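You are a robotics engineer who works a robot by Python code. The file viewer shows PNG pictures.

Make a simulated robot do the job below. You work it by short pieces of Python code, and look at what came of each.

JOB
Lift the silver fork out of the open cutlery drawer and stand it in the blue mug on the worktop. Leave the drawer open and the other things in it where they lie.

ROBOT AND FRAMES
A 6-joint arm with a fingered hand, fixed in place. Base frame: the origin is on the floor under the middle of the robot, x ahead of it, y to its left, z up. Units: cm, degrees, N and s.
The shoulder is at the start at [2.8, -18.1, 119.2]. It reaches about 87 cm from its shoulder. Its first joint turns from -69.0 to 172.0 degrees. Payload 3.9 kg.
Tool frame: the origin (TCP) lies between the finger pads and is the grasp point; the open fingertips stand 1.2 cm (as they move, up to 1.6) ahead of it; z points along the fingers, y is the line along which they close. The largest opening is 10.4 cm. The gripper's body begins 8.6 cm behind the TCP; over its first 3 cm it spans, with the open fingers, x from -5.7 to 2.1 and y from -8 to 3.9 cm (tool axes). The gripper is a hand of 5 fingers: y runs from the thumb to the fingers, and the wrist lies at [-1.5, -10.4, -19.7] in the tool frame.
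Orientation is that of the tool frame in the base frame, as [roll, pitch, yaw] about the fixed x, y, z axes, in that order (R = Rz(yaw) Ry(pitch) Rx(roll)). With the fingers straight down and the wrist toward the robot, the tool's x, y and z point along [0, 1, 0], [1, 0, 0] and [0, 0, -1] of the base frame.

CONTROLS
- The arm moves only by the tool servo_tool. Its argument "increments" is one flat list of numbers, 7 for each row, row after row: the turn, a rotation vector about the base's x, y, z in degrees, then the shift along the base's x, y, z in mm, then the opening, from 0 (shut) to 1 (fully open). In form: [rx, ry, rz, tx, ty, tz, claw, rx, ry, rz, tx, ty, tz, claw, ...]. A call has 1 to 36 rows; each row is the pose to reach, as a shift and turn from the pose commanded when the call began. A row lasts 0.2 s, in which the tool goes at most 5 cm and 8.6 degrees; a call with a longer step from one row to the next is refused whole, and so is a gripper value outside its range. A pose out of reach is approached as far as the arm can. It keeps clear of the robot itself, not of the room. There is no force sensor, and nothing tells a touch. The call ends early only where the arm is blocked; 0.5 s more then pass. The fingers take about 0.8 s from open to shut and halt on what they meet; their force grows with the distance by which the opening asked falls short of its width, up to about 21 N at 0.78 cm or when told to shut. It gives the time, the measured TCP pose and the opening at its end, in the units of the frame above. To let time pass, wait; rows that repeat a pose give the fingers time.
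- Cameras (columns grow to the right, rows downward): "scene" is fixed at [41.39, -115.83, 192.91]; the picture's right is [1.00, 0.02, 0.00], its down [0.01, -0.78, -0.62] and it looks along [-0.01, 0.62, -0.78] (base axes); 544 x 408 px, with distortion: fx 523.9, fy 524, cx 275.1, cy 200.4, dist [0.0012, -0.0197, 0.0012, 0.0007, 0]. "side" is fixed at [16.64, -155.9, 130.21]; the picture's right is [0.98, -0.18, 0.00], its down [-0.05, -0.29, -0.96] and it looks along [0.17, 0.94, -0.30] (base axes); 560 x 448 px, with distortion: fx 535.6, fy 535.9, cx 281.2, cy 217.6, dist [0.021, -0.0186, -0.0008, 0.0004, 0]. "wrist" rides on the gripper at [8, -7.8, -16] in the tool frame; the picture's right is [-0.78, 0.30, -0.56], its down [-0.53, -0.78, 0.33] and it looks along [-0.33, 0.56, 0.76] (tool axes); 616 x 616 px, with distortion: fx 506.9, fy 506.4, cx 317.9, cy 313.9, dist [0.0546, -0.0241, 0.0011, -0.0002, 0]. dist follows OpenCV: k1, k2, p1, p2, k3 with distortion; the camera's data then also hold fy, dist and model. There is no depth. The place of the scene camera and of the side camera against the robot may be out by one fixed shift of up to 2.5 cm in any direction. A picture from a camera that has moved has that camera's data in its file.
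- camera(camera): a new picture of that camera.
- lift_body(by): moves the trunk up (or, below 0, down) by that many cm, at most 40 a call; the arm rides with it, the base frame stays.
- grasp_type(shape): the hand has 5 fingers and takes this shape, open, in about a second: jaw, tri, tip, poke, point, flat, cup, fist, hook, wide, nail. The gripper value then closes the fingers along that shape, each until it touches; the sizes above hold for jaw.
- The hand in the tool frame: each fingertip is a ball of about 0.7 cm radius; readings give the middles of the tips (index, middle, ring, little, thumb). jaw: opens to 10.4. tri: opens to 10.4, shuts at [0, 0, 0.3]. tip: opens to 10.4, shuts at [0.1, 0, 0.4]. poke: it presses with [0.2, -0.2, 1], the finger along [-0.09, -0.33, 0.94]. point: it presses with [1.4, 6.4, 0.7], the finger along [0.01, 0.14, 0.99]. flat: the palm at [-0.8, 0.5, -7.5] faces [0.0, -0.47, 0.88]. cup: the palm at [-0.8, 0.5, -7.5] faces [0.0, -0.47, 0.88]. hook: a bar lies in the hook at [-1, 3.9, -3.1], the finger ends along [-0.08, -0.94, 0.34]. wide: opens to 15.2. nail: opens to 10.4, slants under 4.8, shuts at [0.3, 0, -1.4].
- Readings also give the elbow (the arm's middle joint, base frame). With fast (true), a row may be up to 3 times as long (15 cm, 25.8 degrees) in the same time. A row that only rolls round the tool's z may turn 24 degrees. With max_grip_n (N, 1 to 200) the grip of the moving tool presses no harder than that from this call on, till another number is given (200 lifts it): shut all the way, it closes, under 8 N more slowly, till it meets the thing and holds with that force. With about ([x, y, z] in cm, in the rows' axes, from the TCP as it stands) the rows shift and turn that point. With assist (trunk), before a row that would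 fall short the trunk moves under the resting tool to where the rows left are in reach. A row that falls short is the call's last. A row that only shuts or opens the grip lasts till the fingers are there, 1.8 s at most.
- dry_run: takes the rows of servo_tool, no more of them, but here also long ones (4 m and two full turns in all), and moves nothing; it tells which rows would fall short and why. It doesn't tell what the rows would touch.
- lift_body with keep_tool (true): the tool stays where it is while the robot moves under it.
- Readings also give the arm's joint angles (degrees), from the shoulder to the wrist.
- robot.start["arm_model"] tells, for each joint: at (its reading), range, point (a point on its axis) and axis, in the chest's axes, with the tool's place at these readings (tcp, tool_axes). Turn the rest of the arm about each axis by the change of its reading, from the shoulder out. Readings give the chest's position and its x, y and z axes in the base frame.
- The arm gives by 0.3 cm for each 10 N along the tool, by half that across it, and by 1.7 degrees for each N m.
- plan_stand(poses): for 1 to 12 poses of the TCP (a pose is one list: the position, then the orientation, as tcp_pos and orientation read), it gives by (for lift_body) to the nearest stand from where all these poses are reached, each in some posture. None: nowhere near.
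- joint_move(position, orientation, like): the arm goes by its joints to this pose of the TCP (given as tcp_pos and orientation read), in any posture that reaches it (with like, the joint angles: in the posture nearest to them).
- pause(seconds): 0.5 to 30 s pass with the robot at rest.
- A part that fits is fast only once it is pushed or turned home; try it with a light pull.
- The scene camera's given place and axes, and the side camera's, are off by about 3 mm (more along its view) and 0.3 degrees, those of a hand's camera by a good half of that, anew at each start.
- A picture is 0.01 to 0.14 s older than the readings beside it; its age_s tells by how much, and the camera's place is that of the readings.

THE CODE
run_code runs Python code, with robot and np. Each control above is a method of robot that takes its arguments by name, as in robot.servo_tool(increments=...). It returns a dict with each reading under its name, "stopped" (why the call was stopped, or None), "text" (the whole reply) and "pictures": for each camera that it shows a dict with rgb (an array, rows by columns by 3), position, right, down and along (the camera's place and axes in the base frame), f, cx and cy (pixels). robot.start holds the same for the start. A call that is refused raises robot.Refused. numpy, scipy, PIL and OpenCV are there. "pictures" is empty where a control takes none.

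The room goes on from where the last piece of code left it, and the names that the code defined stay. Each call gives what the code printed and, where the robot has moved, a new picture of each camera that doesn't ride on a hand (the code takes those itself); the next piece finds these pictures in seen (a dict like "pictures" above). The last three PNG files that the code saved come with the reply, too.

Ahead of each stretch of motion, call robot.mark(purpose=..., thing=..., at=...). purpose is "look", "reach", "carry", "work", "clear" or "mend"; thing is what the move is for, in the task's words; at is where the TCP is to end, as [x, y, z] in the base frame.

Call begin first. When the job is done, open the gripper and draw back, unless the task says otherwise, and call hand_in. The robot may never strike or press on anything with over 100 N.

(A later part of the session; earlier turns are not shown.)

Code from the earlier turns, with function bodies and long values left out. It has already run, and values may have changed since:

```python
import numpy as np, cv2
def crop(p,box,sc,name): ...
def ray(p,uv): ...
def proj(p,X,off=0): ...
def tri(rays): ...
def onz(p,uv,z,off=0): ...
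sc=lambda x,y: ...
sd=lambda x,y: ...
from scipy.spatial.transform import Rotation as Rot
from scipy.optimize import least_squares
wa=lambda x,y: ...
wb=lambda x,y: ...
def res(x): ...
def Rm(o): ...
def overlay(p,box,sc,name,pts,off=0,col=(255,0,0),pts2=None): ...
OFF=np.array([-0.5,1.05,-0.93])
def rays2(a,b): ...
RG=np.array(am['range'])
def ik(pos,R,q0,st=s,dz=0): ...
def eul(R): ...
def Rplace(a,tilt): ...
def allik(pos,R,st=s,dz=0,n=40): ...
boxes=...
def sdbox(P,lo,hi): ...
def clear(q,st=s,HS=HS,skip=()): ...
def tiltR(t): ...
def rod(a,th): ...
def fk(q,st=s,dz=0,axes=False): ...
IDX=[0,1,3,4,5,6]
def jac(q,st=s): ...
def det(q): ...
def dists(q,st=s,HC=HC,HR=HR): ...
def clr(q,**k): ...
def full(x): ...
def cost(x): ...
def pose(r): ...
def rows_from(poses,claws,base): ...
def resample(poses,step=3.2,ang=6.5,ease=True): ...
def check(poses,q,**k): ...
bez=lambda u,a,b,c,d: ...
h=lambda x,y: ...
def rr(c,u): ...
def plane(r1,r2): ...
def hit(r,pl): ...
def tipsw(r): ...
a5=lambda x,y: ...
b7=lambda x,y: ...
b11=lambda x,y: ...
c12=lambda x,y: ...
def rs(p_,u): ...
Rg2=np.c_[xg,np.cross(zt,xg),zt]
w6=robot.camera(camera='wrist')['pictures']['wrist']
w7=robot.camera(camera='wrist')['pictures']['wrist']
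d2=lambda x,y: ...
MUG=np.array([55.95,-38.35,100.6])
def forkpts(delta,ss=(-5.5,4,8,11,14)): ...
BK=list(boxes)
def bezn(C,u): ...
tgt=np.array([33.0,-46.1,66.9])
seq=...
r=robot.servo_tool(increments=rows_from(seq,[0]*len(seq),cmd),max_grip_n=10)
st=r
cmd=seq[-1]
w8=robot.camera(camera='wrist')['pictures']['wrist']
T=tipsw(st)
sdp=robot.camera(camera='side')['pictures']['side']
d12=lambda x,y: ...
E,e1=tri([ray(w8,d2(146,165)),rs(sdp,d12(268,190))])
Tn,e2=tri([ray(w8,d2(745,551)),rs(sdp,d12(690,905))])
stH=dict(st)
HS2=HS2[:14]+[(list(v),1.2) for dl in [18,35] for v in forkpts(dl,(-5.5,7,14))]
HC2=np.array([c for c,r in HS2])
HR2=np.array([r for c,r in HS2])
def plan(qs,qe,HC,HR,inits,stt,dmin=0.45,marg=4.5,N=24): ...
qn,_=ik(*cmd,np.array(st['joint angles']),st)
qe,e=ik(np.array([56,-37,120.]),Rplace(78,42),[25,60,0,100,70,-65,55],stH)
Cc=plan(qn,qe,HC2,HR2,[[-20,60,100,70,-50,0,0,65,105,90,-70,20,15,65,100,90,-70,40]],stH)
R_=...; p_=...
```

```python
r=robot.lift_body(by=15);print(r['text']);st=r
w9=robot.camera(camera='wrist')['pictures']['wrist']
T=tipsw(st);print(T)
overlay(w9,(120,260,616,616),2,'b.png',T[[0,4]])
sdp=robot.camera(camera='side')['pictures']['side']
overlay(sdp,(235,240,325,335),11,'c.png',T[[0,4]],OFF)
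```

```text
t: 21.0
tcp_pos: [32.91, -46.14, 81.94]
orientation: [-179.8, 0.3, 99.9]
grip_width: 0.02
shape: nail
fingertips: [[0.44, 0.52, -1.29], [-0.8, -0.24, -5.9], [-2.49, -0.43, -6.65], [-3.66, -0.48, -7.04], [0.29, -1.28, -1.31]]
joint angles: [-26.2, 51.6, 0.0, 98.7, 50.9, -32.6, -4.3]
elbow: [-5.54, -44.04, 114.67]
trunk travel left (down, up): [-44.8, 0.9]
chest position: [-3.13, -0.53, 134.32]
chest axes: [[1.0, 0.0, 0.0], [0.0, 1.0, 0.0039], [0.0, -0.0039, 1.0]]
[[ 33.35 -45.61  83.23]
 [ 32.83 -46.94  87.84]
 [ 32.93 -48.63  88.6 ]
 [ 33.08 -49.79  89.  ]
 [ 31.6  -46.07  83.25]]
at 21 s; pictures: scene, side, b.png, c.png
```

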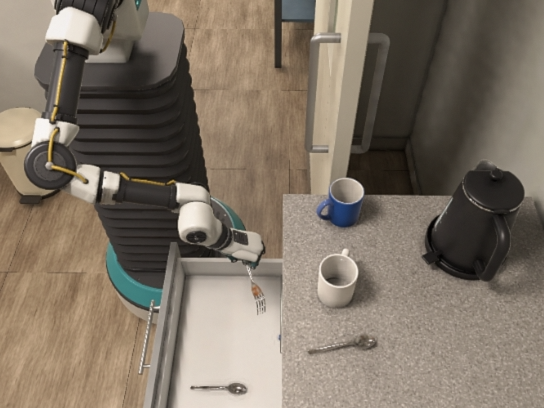

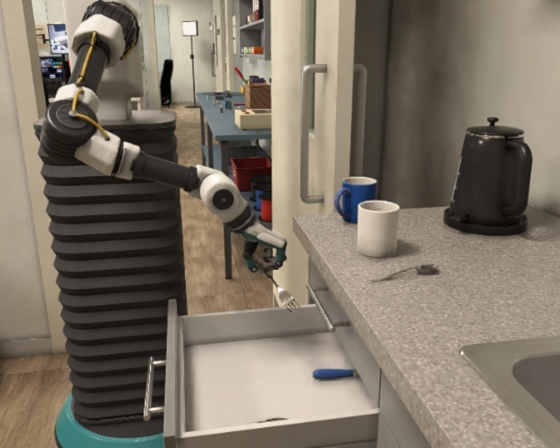

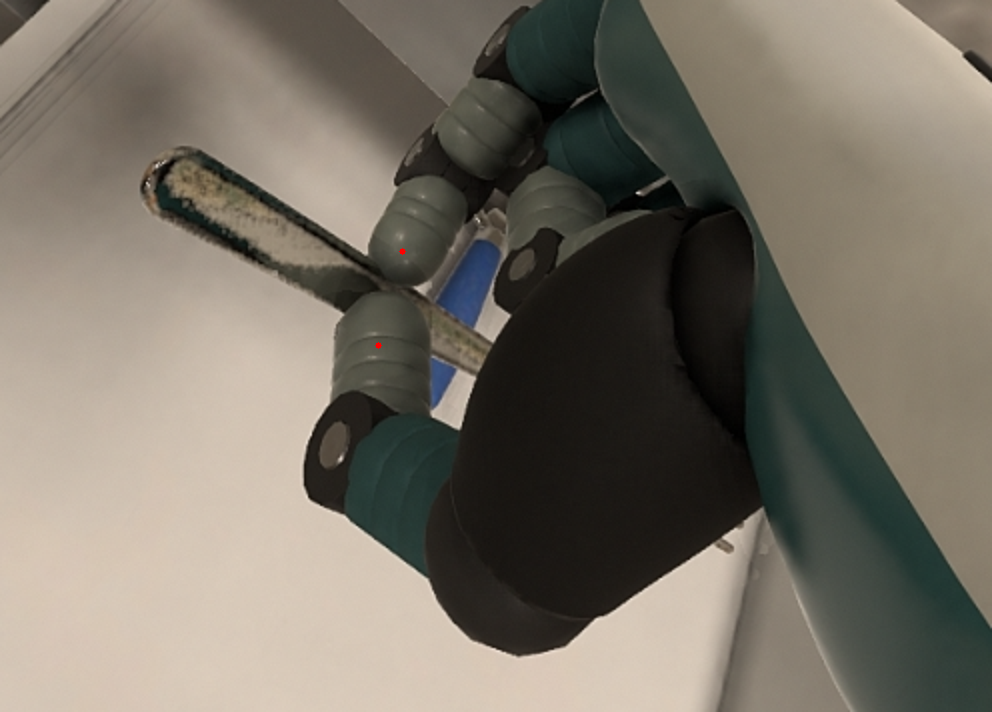

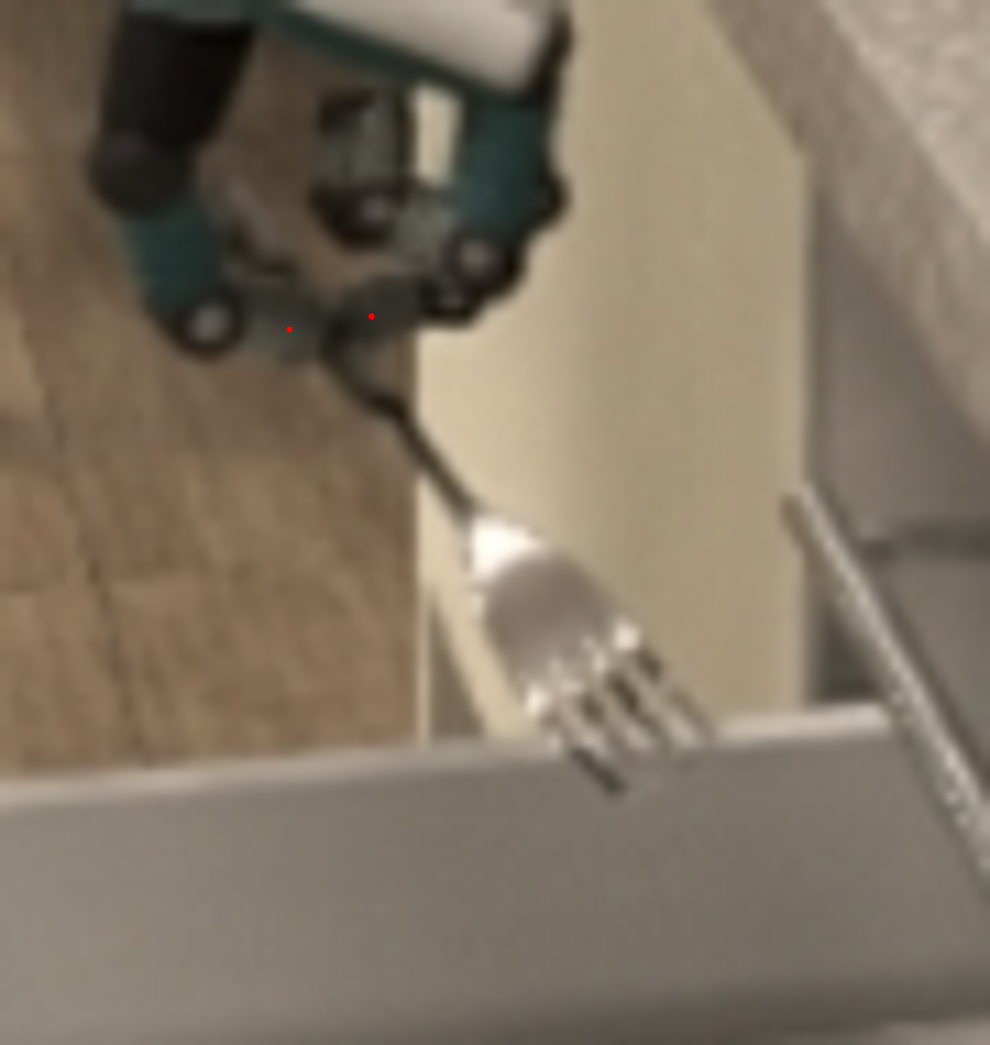

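```python
Tt=np.array([-13.25,1.2,2.3]);Et=np.array([5.44,-1.1,-2.6])
A_=78;Rp=Rplace(A_,42);dv=np.array([np.cos(np.radians(A_)),np.sin(np.radians(A_)),0])
up=Rp@(Et-Tt);up/=np.linalg.norm(up);print('up',up,np.degrees(np.arccos(up[2])))
lean=up*[1,1,0];lean/=np.linalg.norm(lean)
tip_above=MUG-1.0*lean+[0,0,5.0]
Pab=tip_above-Rp@Tt;print(Pab)
cmd=(cmd[0]+[0,0,15],cmd[1])
boxes['trunk']=([-25,-21,20],[17,21,115])
BL=np.array([b[0] for b in boxes.values()],float);BH=np.array([b[1] for b in boxes.values()],float)
HS2=HS2[:14]+[(list(v),1.2) for v in [Et,Tt,(Et+3*Tt)/4,Tt+[1,0,2.5]]]
HC2=np.array([c for c,r in HS2]);HR2=np.array([r for c,r in HS2])
qn,_=ik(*cmd,np.array(st['joint angles']),st)
qe,e=ik(Pab,Rp,qe,st);print(qe,e,det(qe))
Cc=plan(qn,qe,HC2,HR2,[np.concatenate([c[IDX] for c in Cc[1:-1]])],st,dmin=0.55,marg=4.5)
path=[fk(bezn(Cc,u),st)[:2] for u in np.linspace(0,1,80)]
ps=resample(path,step=2.3,ang=4.0)
q=qn
for p_,R_ in ps:
    q_,e=ik(p_,R_,q,st);print(p_,R_[:,2],q_.round(0),np.abs(q_-q).max().round(1),round(det(q_),2),clr(q_,st=st,HC=HC2,HR=HR2));q=q_
rows=rows_from(ps,[0]*len(ps),cmd);print(len(ps))
print(robot.dry_run(increments=rows)['text'])
```

```text
up [-0.02  0.47  0.88] 28.07724040025325
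[ 56.31 -32.1  116.99]
[ 28.49  44.29   0.    99.76  70.26 -71.26  40.77] 8.461567568324318e-13 -1.3150910371947
97.699018452778
[ 32.81 -46.27  82.02] [-0.02  0.01 -1.  ] [-25.  52.   0.  97.  55. -34.  -7.] 1.4 -0.73 ('worktop', 2.7, 4)
[ 32.4  -46.64  82.31] [-0.07  0.02 -1.  ] [-25.  54.   0.  97.  57. -37.  -7.] 3.0 -0.74 ('worktop', 3.0, 4)
[ 31.84 -47.04  82.87] [-0.13  0.04 -0.99] [-24.  56.   0.  97.  61. -41.  -7.] 4.0 -0.75 ('worktop', 3.2, 4)
[ 31.3  -47.35  83.63] [-0.2   0.07 -0.98] [-23.  58.   0.  97.  65. -45.  -7.] 4.0 -0.75 ('worktop', 3.4, 9)
[ 30.79 -47.58  84.58] [-0.26  0.09 -0.96] [-22.  60.   0.  96.  69. -49.  -7.] 4.1 -0.75 ('worktop', 3.5, 9)
[ 30.34 -47.69  85.8 ] [-0.31  0.12 -0.94] [-21.  63.   0.  96.  73. -53.  -6.] 4.1 -0.73 ('worktop', 3.8, 9)
[ 29.97 -47.7   87.28] [-0.37  0.15 -0.92] [-20.  65.   0.  96.  77. -57.  -6.] 4.1 -0.71 ('worktop', 4.1, 9)
[ 29.77 -47.58  89.11] [-0.42  0.18 -0.89] [-18.  67.   0.  96.  82. -61.  -5.] 4.3 -0.68 ('worktop', 4.5, 4)
[ 29.88 -47.27  91.28] [-0.46  0.22 -0.86] [-16.  70.   0.  96.  86. -65.  -3.] 4.2 -0.65 ('worktop', 4.5, 4)
[ 30.38 -46.82  93.39] [-0.48  0.26 -0.84] [-14.  72.   0.  96.  89. -68.  -1.] 3.3 -0.62 ('worktop', 4.6, 4)
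[ 31.26 -46.26  95.35] [-0.48  0.29 -0.83] [-13.  73.   0.  97.  91. -70.   2.] 2.7 -0.59 ('worktop', 5.1, 4)
[ 32.41 -45.65  97.13] [-0.47  0.32 -0.82] [-10.  74.   0.  97.  93. -71.   5.] 3.0 -0.57 ('worktop', 5.9, 4)
[ 33.74 -45.    98.78] [-0.45  0.35 -0.82] [ -8.  74.   0.  98.  94. -71.   8.] 3.0 -0.56 ('worktop', 6.9, 4)
[ 35.16 -44.34 100.36] [-0.42  0.38 -0.82] [ -6.  74.   0.  99.  94. -71.  11.] 3.0 -0.55 ('worktop', 6.0, 15)
[ 36.58 -43.67 101.92] [-0.39  0.4  -0.83] [ -4.  74.   0.  99.  94. -71.  14.] 2.9 -0.55 ('worktop', 5.3, 15)
[ 37.99 -43.   103.5 ] [-0.35  0.43 -0.83] [ -1.  74.   0. 100.  94. -71.  17.] 2.8 -0.55 ('worktop', 4.7, 17)
[ 39.33 -42.34 105.13] [-0.31  0.45 -0.84] [  1.  74.   0. 101.  94. -71.  19.] 2.7 -0.55 ('worktop', 4.5, 17)
[ 40.62 -41.67 106.81] [-0.28  0.47 -0.84] [  4.  73.   0. 102.  93. -72.  22.] 2.6 -0.56 ('worktop', 5.0, 17)
[ 41.82 -41.   108.55] [-0.24  0.5  -0.83] [  6.  73.   0. 102.  93. -72.  24.] 2.6 -0.58 ('worktop', 6.1, 17)
[ 42.94 -40.34 110.34] [-0.21  0.52 -0.83] [  9.  72.   0. 103.  93. -72.  27.] 2.8 -0.59 ('white', 5.8, 15)
[ 44.   -39.66 112.17] [-0.18  0.54 -0.83] [ 12.  71.   0. 103.  92. -73.  29.] 2.9 -0.62 ('white', 5.5, 15)
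[ 45.03 -38.97 114.01] [-0.14  0.56 -0.82] [ 15.  70.   0. 104.  91. -74.  31.] 3.1 -0.65 ('white', 5.8, 15)
[ 46.09 -38.24 115.82] [-0.11  0.58 -0.81] [ 18.  68.   0. 104.  90. -75.  33.] 3.2 -0.7 ('blue', 5.5, 17)
[ 47.3  -37.41 117.47] [-0.08  0.6  -0.79] [ 21.  65.   0. 104.  89. -76.  35.] 3.4 -0.77 ('blue', 5.3, 17)
[ 48.87 -36.45 118.69] [-0.03  0.63 -0.78] [ 25.  62.   0. 104.  86. -77.  37.] 3.5 -0.86 ('blue', 5.5, 17)
[ 50.74 -35.38 119.11] [ 0.01  0.66 -0.75] [ 27.  58.   0. 103.  83. -77.  39.] 4.4 -0.98 ('blue', 5.5, 17)
[ 52.66 -34.31 118.81] [ 0.06  0.69 -0.72] [ 28.  53.   0. 102.  79. -76.  40.] 4.5 -1.1 ('blue', 4.9, 17)
[ 54.46 -33.26 118.08] [ 0.11  0.71 -0.7 ] [ 29.  49.   0. 101.  75. -74.  40.] 4.3 -1.21 ('blue', 4.0, 17)
[ 55.74 -32.47 117.36] [ 0.14  0.72 -0.68] [ 29.  46.   0. 100.  72. -72.  41.] 3.1 -1.28 ('blue', 3.2, 17)
[ 56.31 -32.1  116.99] [ 0.15  0.73 -0.67] [ 28.  44.   0. 100.  70. -71.  41.] 1.5 -1.32 ('blue', 2.8, 17)
30
every row is in reach
fingertips at the last pose, as now bent (base frame): [[56.6, -33.0, 118.3], [55.1, -36.9, 120.5], [54.6, -38.5, 119.7], [54.2, -39.6, 119.1], [55.0, -32.7, 118.3]]
at 21 s; pictures: scene, side
```

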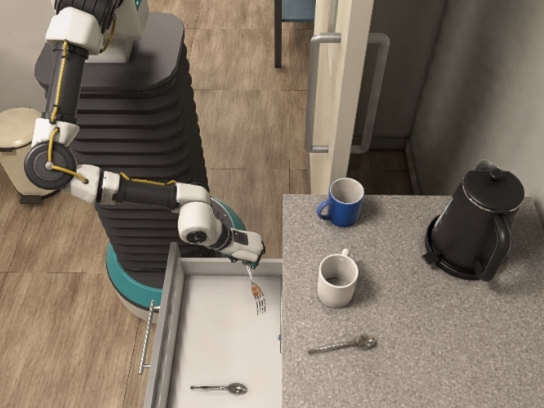

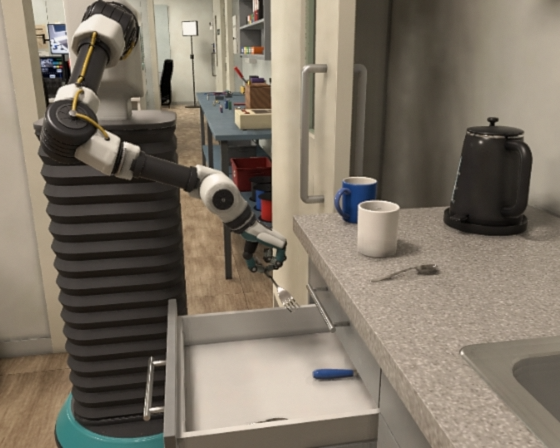

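```python
robot.mark(purpose='carry',thing='silver fork',at=[float(v) for v in Pab-[0,0,13.3]])
r=robot.servo_tool(increments=rows);print(r['text']);st=r;cmd=ps[-1]
w10=robot.camera(camera='wrist')['pictures']['wrist']
sdp=robot.camera(camera='side')['pictures']['side'];scp=robot.camera(camera='scene')['pictures']['scene']
p_,R_=pose(st);FP=np.array([p_+R_@Tt,p_+R_@Et]);print(FP)
overlay(w10,(0,0,616,616),2,'a.png',FP)
overlay(sdp,(300,60,420,230),7,'b.png',FP,OFF)
overlay(scp,(290,90,400,240),7,'c.png',FP,OFF)
```

```text
t: 28.1
tcp_pos: [56.26, -32.11, 117.12]
orientation: [-179.8, -47.8, 77.8]
grip_width: 0.0
shape: nail
fingertips: [[0.4, 0.49, -1.24], [-0.8, -0.24, -5.9], [-2.49, -0.43, -6.65], [-3.66, -0.48, -7.04], [0.29, -1.28, -1.31]]
joint angles: [28.2, 44.6, 0.0, 101.2, 69.9, -71.6, 42.0]
elbow: [14.91, -41.4, 115.07]
joints allow a turn about the tool's z of: [50.0, -90.0]
trunk travel left (down, up): [-44.8, 0.9]
chest position: [-2.88, -0.47, 134.39]
chest axes: [[1.0, 0.0, -0.0015], [0.0, 1.0, 0.0036], [0.0015, -0.0036, 1.0]]
[[ 55.9  -39.39 105.76]
 [ 55.56 -30.19 122.9 ]]
at 28 s; pictures: scene, side, a.png, b.png, c.png
```

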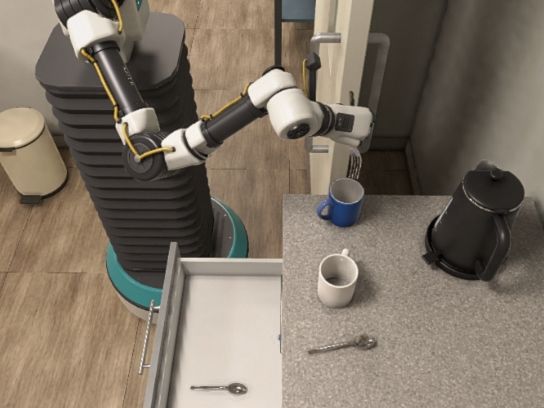

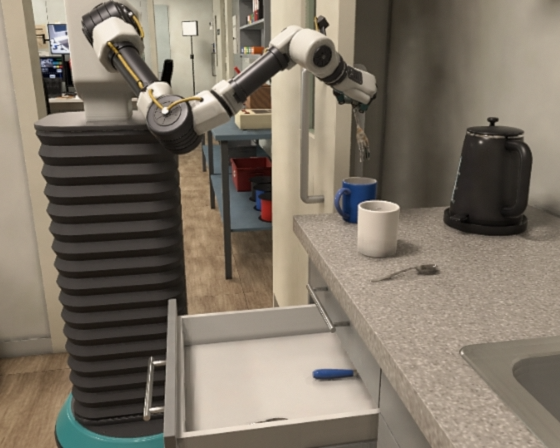

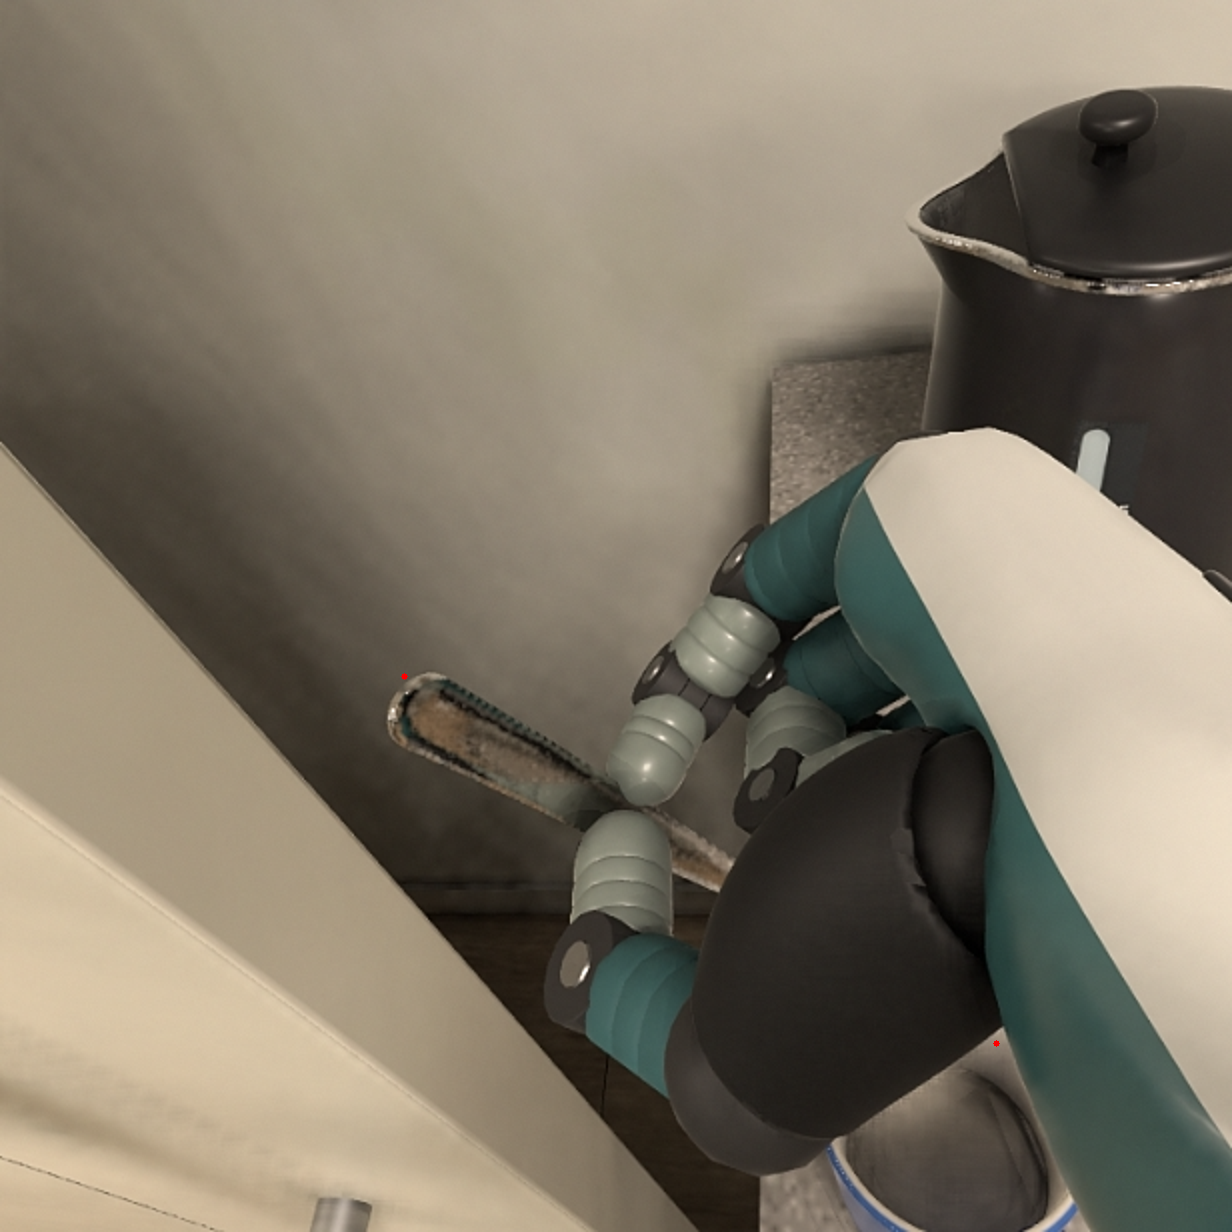

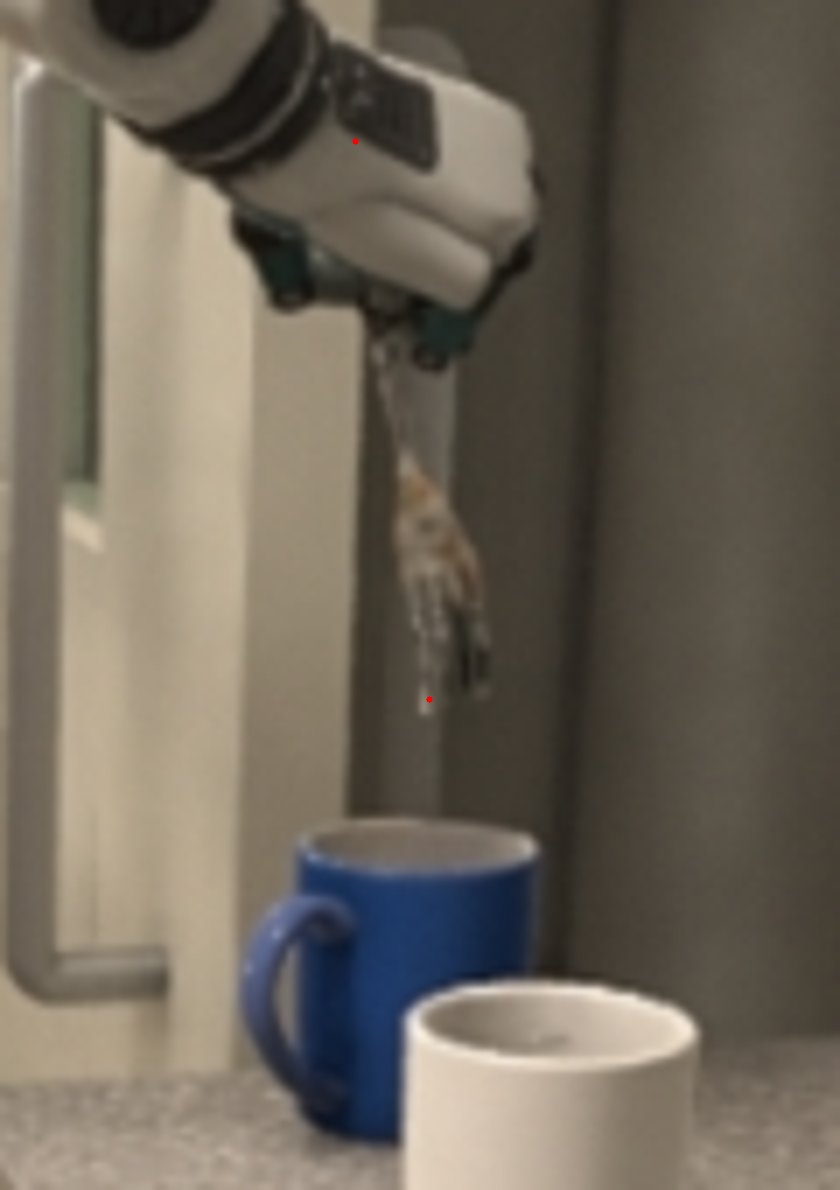

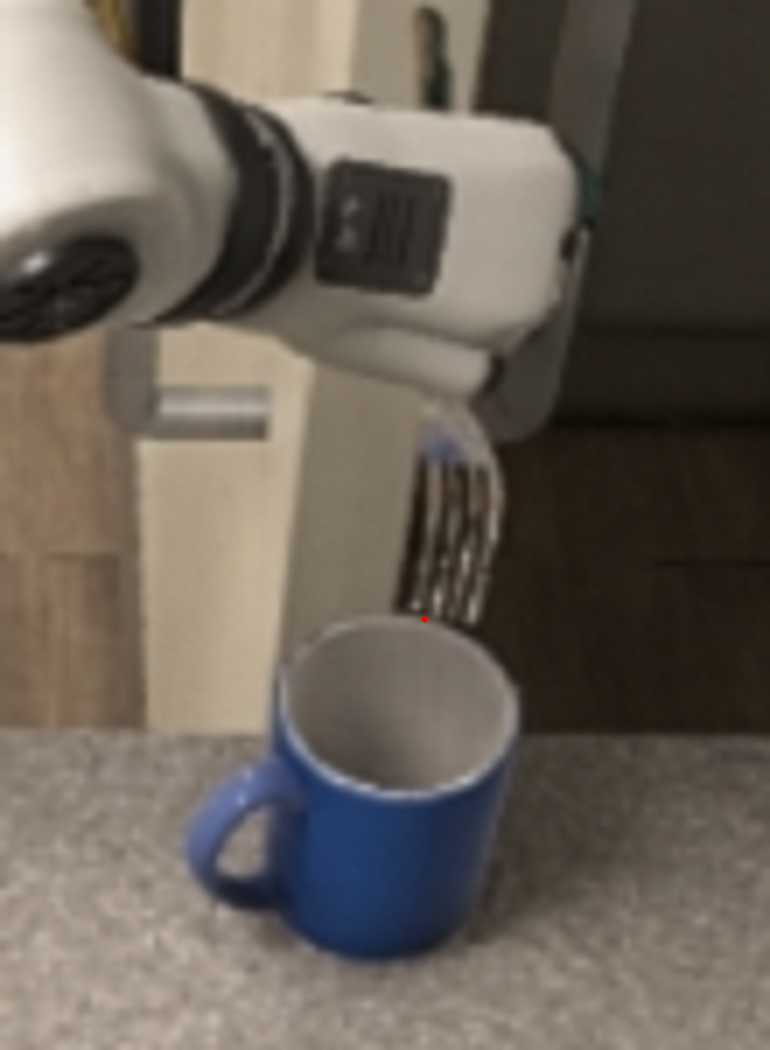

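```python
s7=lambda x,y:(300+x/7-.5,60+y/7-.5)
c7=lambda x,y:(290+x/7-.5,90+y/7-.5)
f=lambda a,b:tri([rs(sdp,s7(*a)),rs(scp,c7(*b))])
print('tineL',f((425,713),(412,616)),'tineR',f((486,697),(472,624)))
print('rim',f((419,845),(398,707)))
print('bowl',f((443,580),(463,470)))
print('end',tri([ray(w10,h(394,692)),rs(scp,c7(428,8))]))
for u in [(277,700),(519,712),(398,615),(398,800)]: print(onz(scp,c7(*u),100.75,OFF))
th=np.linspace(0,2*np.pi,30)
ring=lambda c,r_:np.c_[c[0]+r_*np.cos(th),c[1]+r_*np.sin(th),np.full(30,c[2])]
overlay(w10,(380,480,616,616),5,'a.png',ring(MUG,3.9))
overlay(sdp,(320,160,400,240),10,'b.png',np.r_[ring(MUG,3.9),ring(MUG-[0,0,9.5],3.7)],OFF)
overlay(scp,(305,165,385,240),10,'c.png',np.r_[ring(MUG,3.9),ring(MUG-[0,0,9.5],3.7)],OFF)
```

```text
tineL (array([ 55.76, -38.87, 105.23]), [0.17, 0.17]) tineR (array([ 57.5 , -39.73, 105.86]), [0.18, 0.18])
rim (array([ 55.77, -38.9 , 100.81]), [0.15, 0.15])
bowl (array([ 57.08, -36.26, 109.14]), [0.16, 0.16])
end (array([ 54.94, -30.4 , 122.89]), [0.35, 0.35])
[ 51.75 -38.56 100.75]
[ 59.54 -38.92 100.75]
[ 55.91 -34.83 100.75]
[ 55.39 -42.61 100.75]
at 28 s; pictures: a.png, b.png, c.png
```

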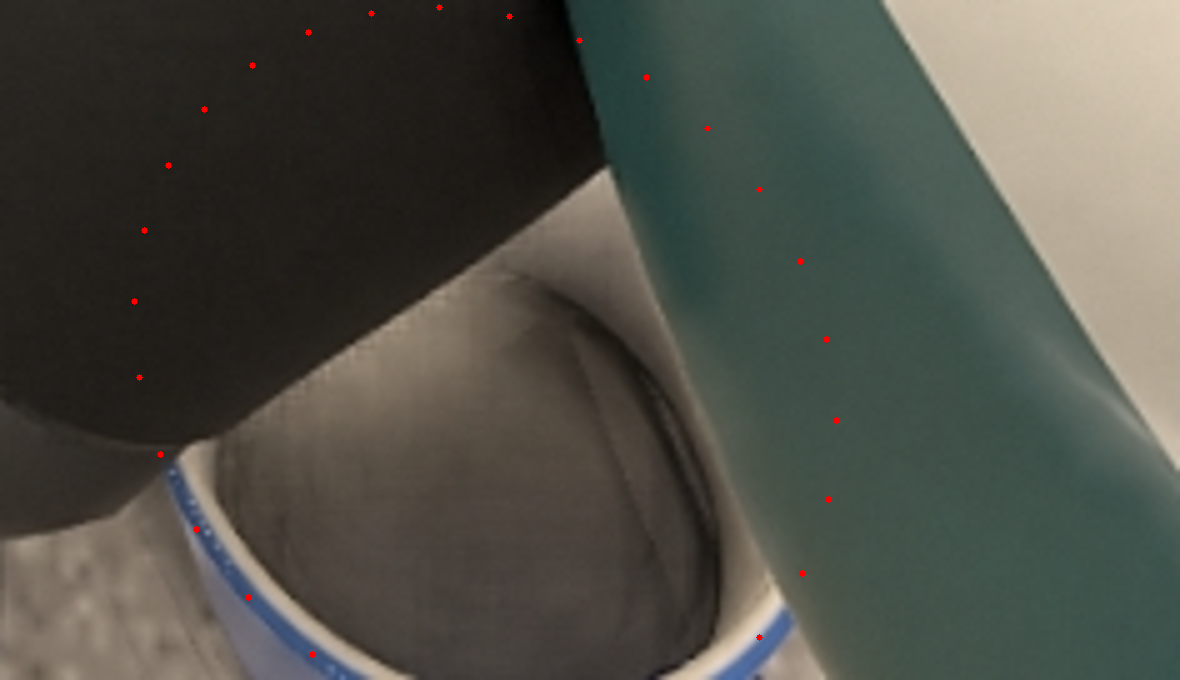

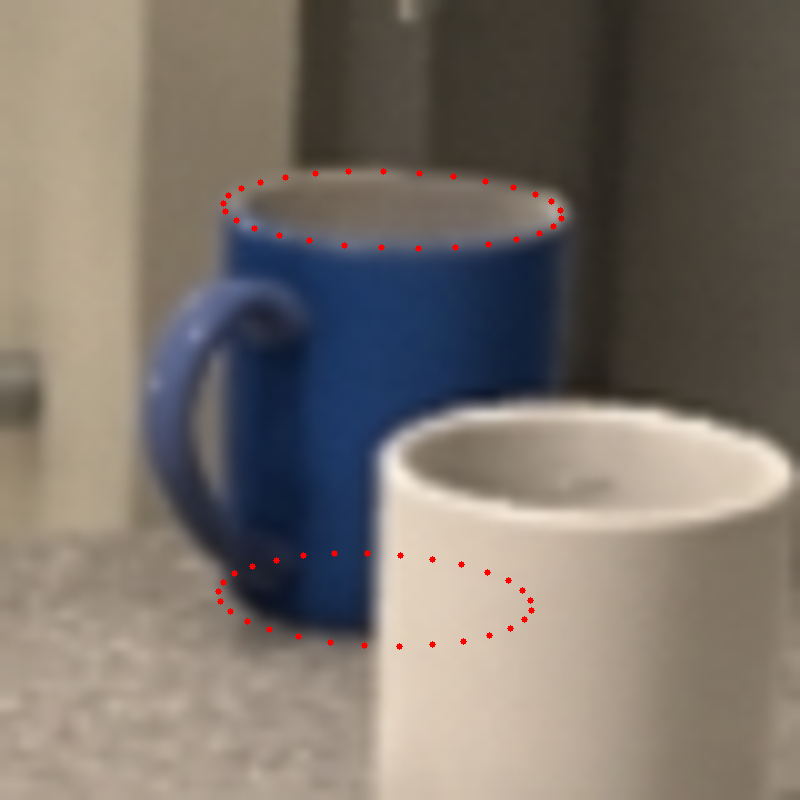

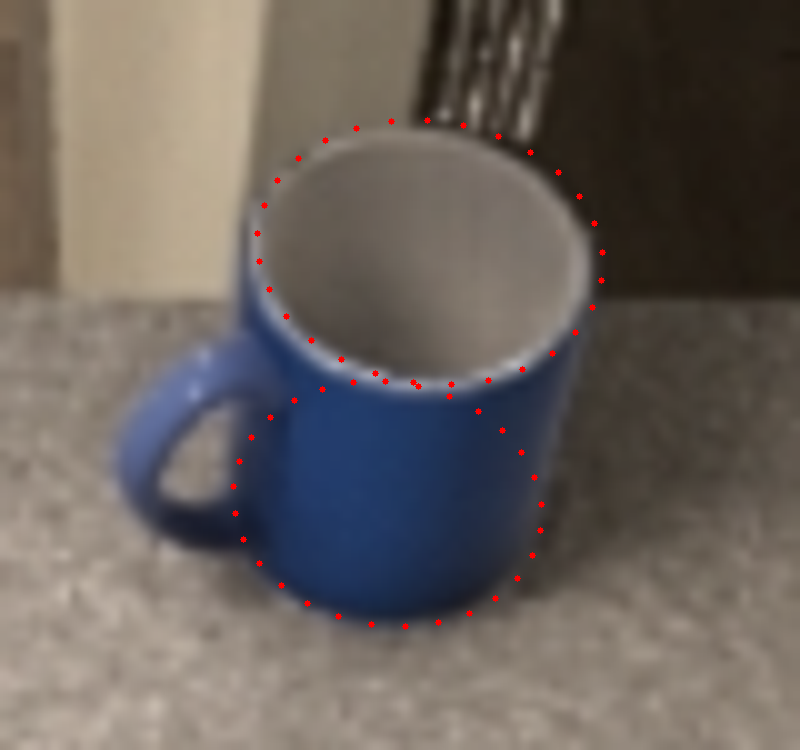

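```python
D=np.array([-0.6,-1.3,-12.8]);tgt=cmd[0]+D
robot.mark(purpose='carry',thing='silver fork',at=[float(v) for v in tgt])
hs=[0.4,1.3,2.6,4.0,5.5,7.0,8.4,9.7,10.8,11.7,12.3,12.65,12.8]
seq=[(cmd[0]+np.array([D[0]*min(1,h_/4.5),D[1]*min(1,h_/9.5),-h_]),cmd[1]) for h_ in hs]
rows=rows_from(seq,[0]*len(seq),cmd)
d_=robot.dry_run(increments=rows)['text'];print(d_)
q=ik(*seq[-1],np.array(st['joint angles']),st)[0];print(q,det(q))
if 'every row is in reach' in d_:
    r=robot.servo_tool(increments=rows);print(r['text']);st=r;cmd=seq[-1]
    w11=robot.camera(camera='wrist')['pictures']['wrist']
    sdp=robot.camera(camera='side')['pictures']['side'];scp=robot.camera(camera='scene')['pictures']['scene']
    overlay(w11,(150,250,616,616),2,'a.png',ring(MUG,3.9))
    overlay(sdp,(300,110,410,240),8,'b.png',ring(MUG,3.9),OFF)
    overlay(scp,(290,120,400,240),8,'c.png',ring(MUG,3.9),OFF)
```

```text
every row is in reach
fingertips at the last pose, as now bent (base frame): [[56.0, -34.2, 105.5], [54.5, -38.2, 107.7], [54.0, -39.8, 106.9], [53.6, -40.9, 106.3], [54.4, -34.0, 105.5]]
[ 18.14  40.72   0.    91.12  72.14 -59.58  26.19] -1.4390727241761687
t: 31.0
tcp_pos: [55.69, -33.52, 104.23]
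orientation: [-179.7, -48.0, 77.8]
grip_width: 0.0
shape: nail
fingertips: [[0.4, 0.49, -1.24], [-0.8, -0.24, -5.9], [-2.49, -0.43, -6.65], [-3.66, -0.48, -7.04], [0.29, -1.28, -1.31]]
joint angles: [18.1, 40.6, 0.0, 92.0, 71.3, -60.1, 27.3]
elbow: [11.49, -39.78, 111.45]
joints allow a turn about the tool's z of: [80.0, -70.0]
trunk travel left (down, up): [-44.8, 0.9]
chest position: [-2.9, -0.46, 134.39]
chest axes: [[1.0, 0.0, -0.0013], [0.0, 1.0, 0.0036], [0.0013, -0.0036, 1.0]]
at 31 s; pictures: scene, side, a.png, b.png, c.png
```

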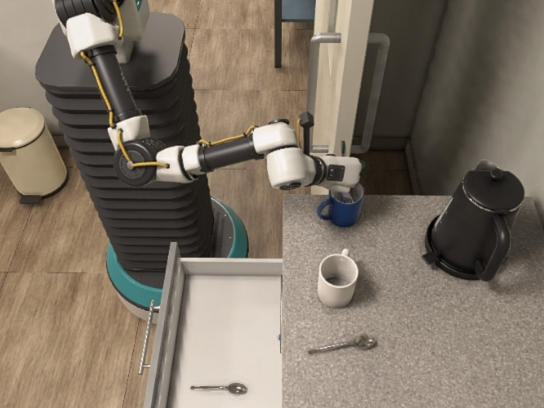

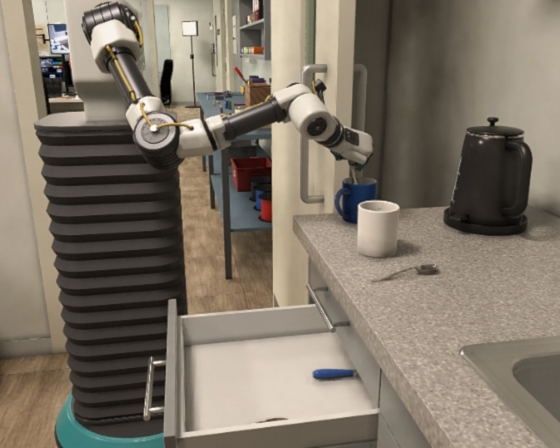

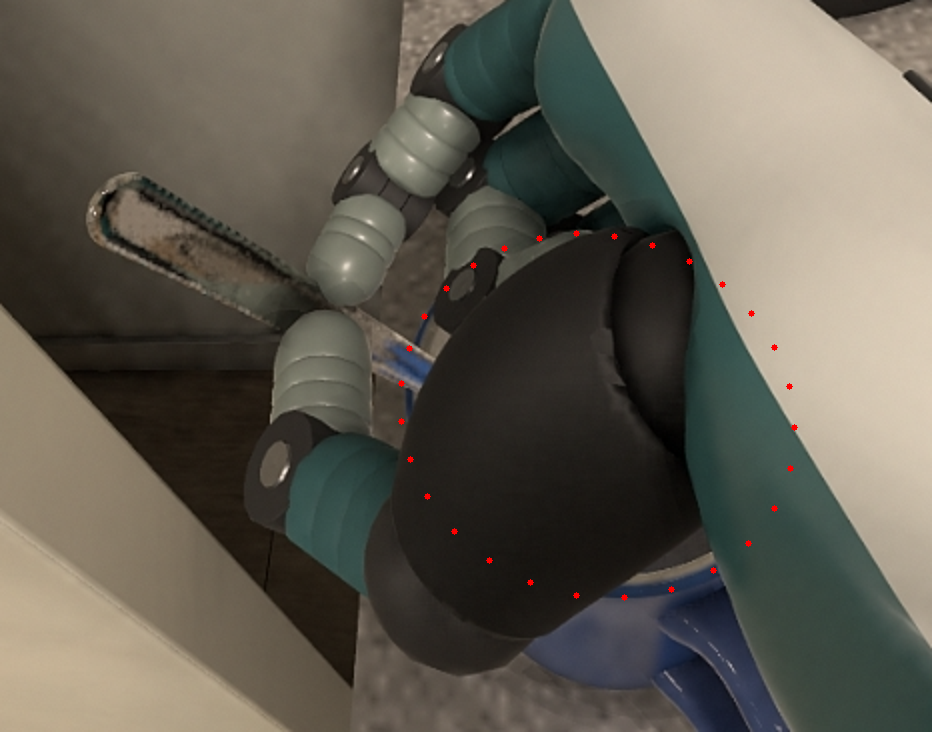

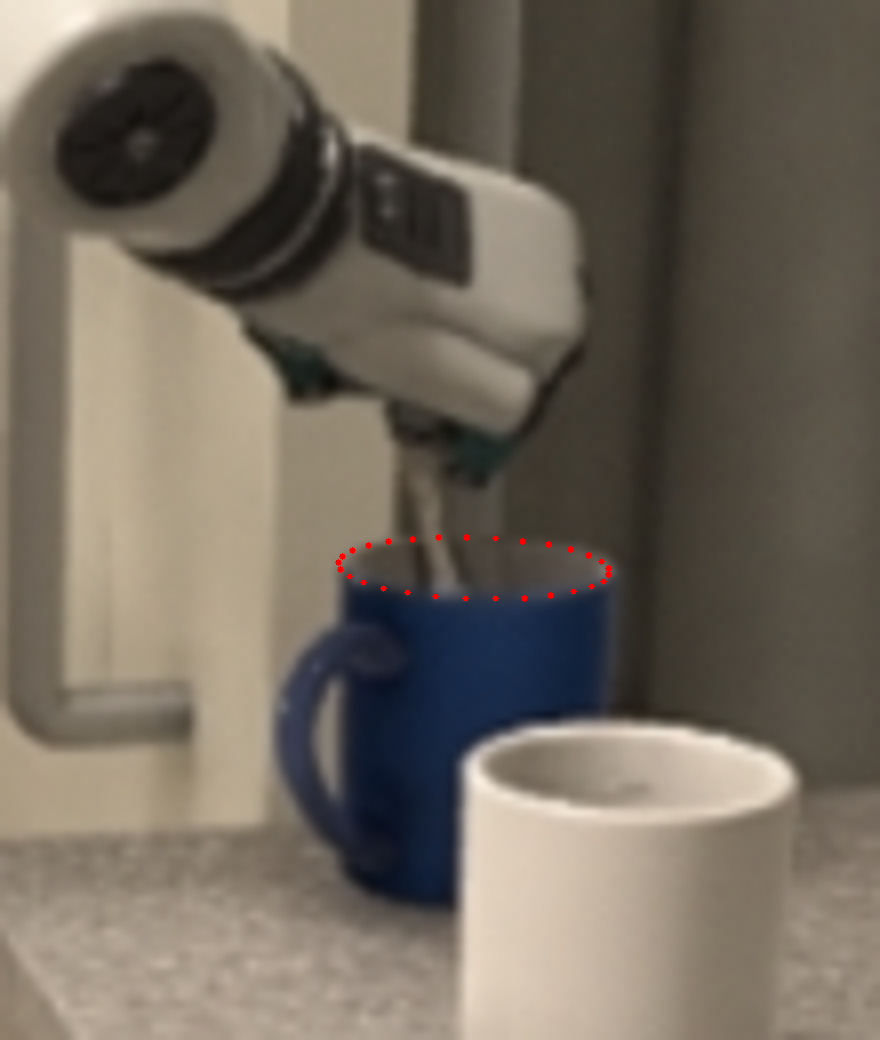

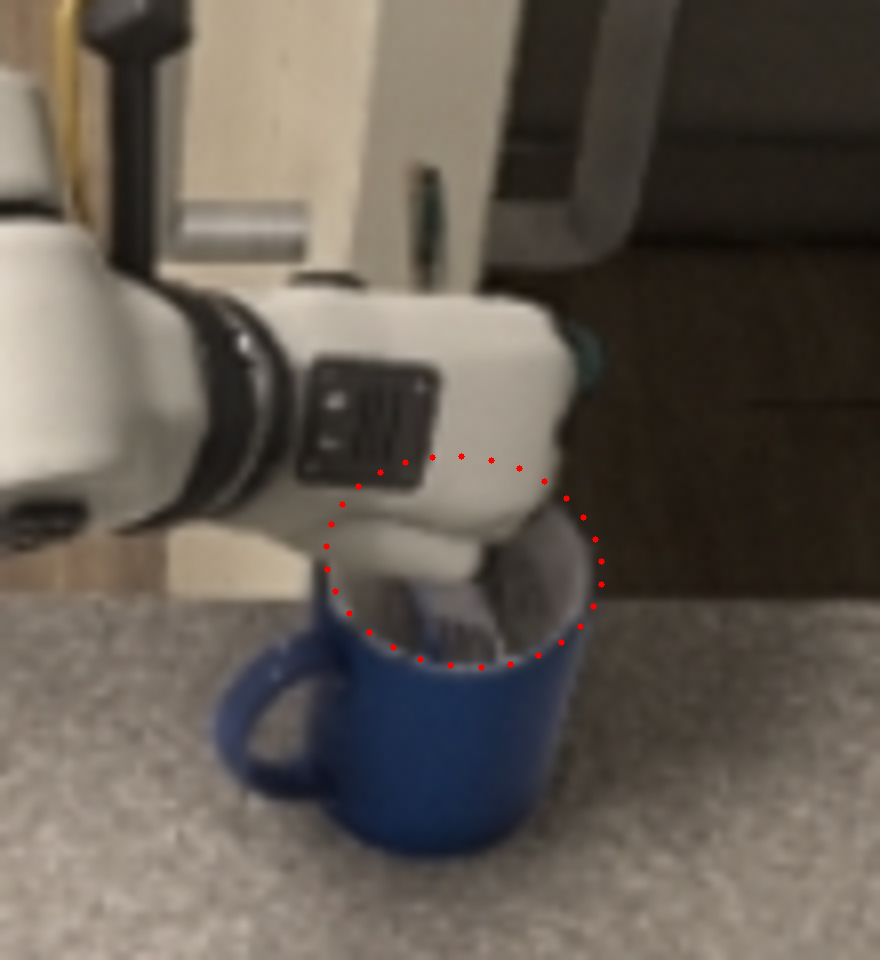

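```python
robot.mark(purpose='clear',thing='silver fork',at=[50,-42,118])
seq=[(cmd[0]+np.array([0,0,-z]),cmd[1]) for z in [0.2,0.35,0.35,0.35,0.35,0.35]]
r=robot.servo_tool(increments=rows_from(seq,[0,0,0.1,0.2,0.3,0.38],cmd));print(r['text']);st=r;cmd=seq[-1]
w12=robot.camera(camera='wrist')['pictures']['wrist']
sdp=robot.camera(camera='side')['pictures']['side'];scp=robot.camera(camera='scene')['pictures']['scene']
overlay(w12,(100,200,616,616),2,'a.png',ring(MUG,3.9))
overlay(sdp,(300,110,410,240),8,'b.png',ring(MUG,3.9),OFF)
overlay(scp,(290,120,400,240),8,'c.png',ring(MUG,3.9),OFF)
```

```text
t: 33.6
tcp_pos: [55.53, -33.5, 103.98]
orientation: [-179.8, -48.0, 77.9]
grip_width: 4.05
shape: nail
fingertips: [[0.26, 2.73, -1.43], [-0.82, -0.43, -4.62], [-2.55, -0.76, -5.5], [-3.69, -0.83, -6.2], [0.19, -2.59, -1.47]]
joint angles: [17.9, 40.4, 0.0, 91.9, 71.2, -59.8, 27.0]
elbow: [11.37, -39.55, 111.35]
joints allow a turn about the tool's z of: [80.0, -60.0]
trunk travel left (down, up): [-44.8, 0.9]
chest position: [-2.91, -0.46, 134.39]
chest axes: [[1.0, 0.0, -0.0013], [0.0, 1.0, 0.0036], [0.0013, -0.0036, 1.0]]
at 34 s; pictures: scene, side, a.png, b.png, c.png
```

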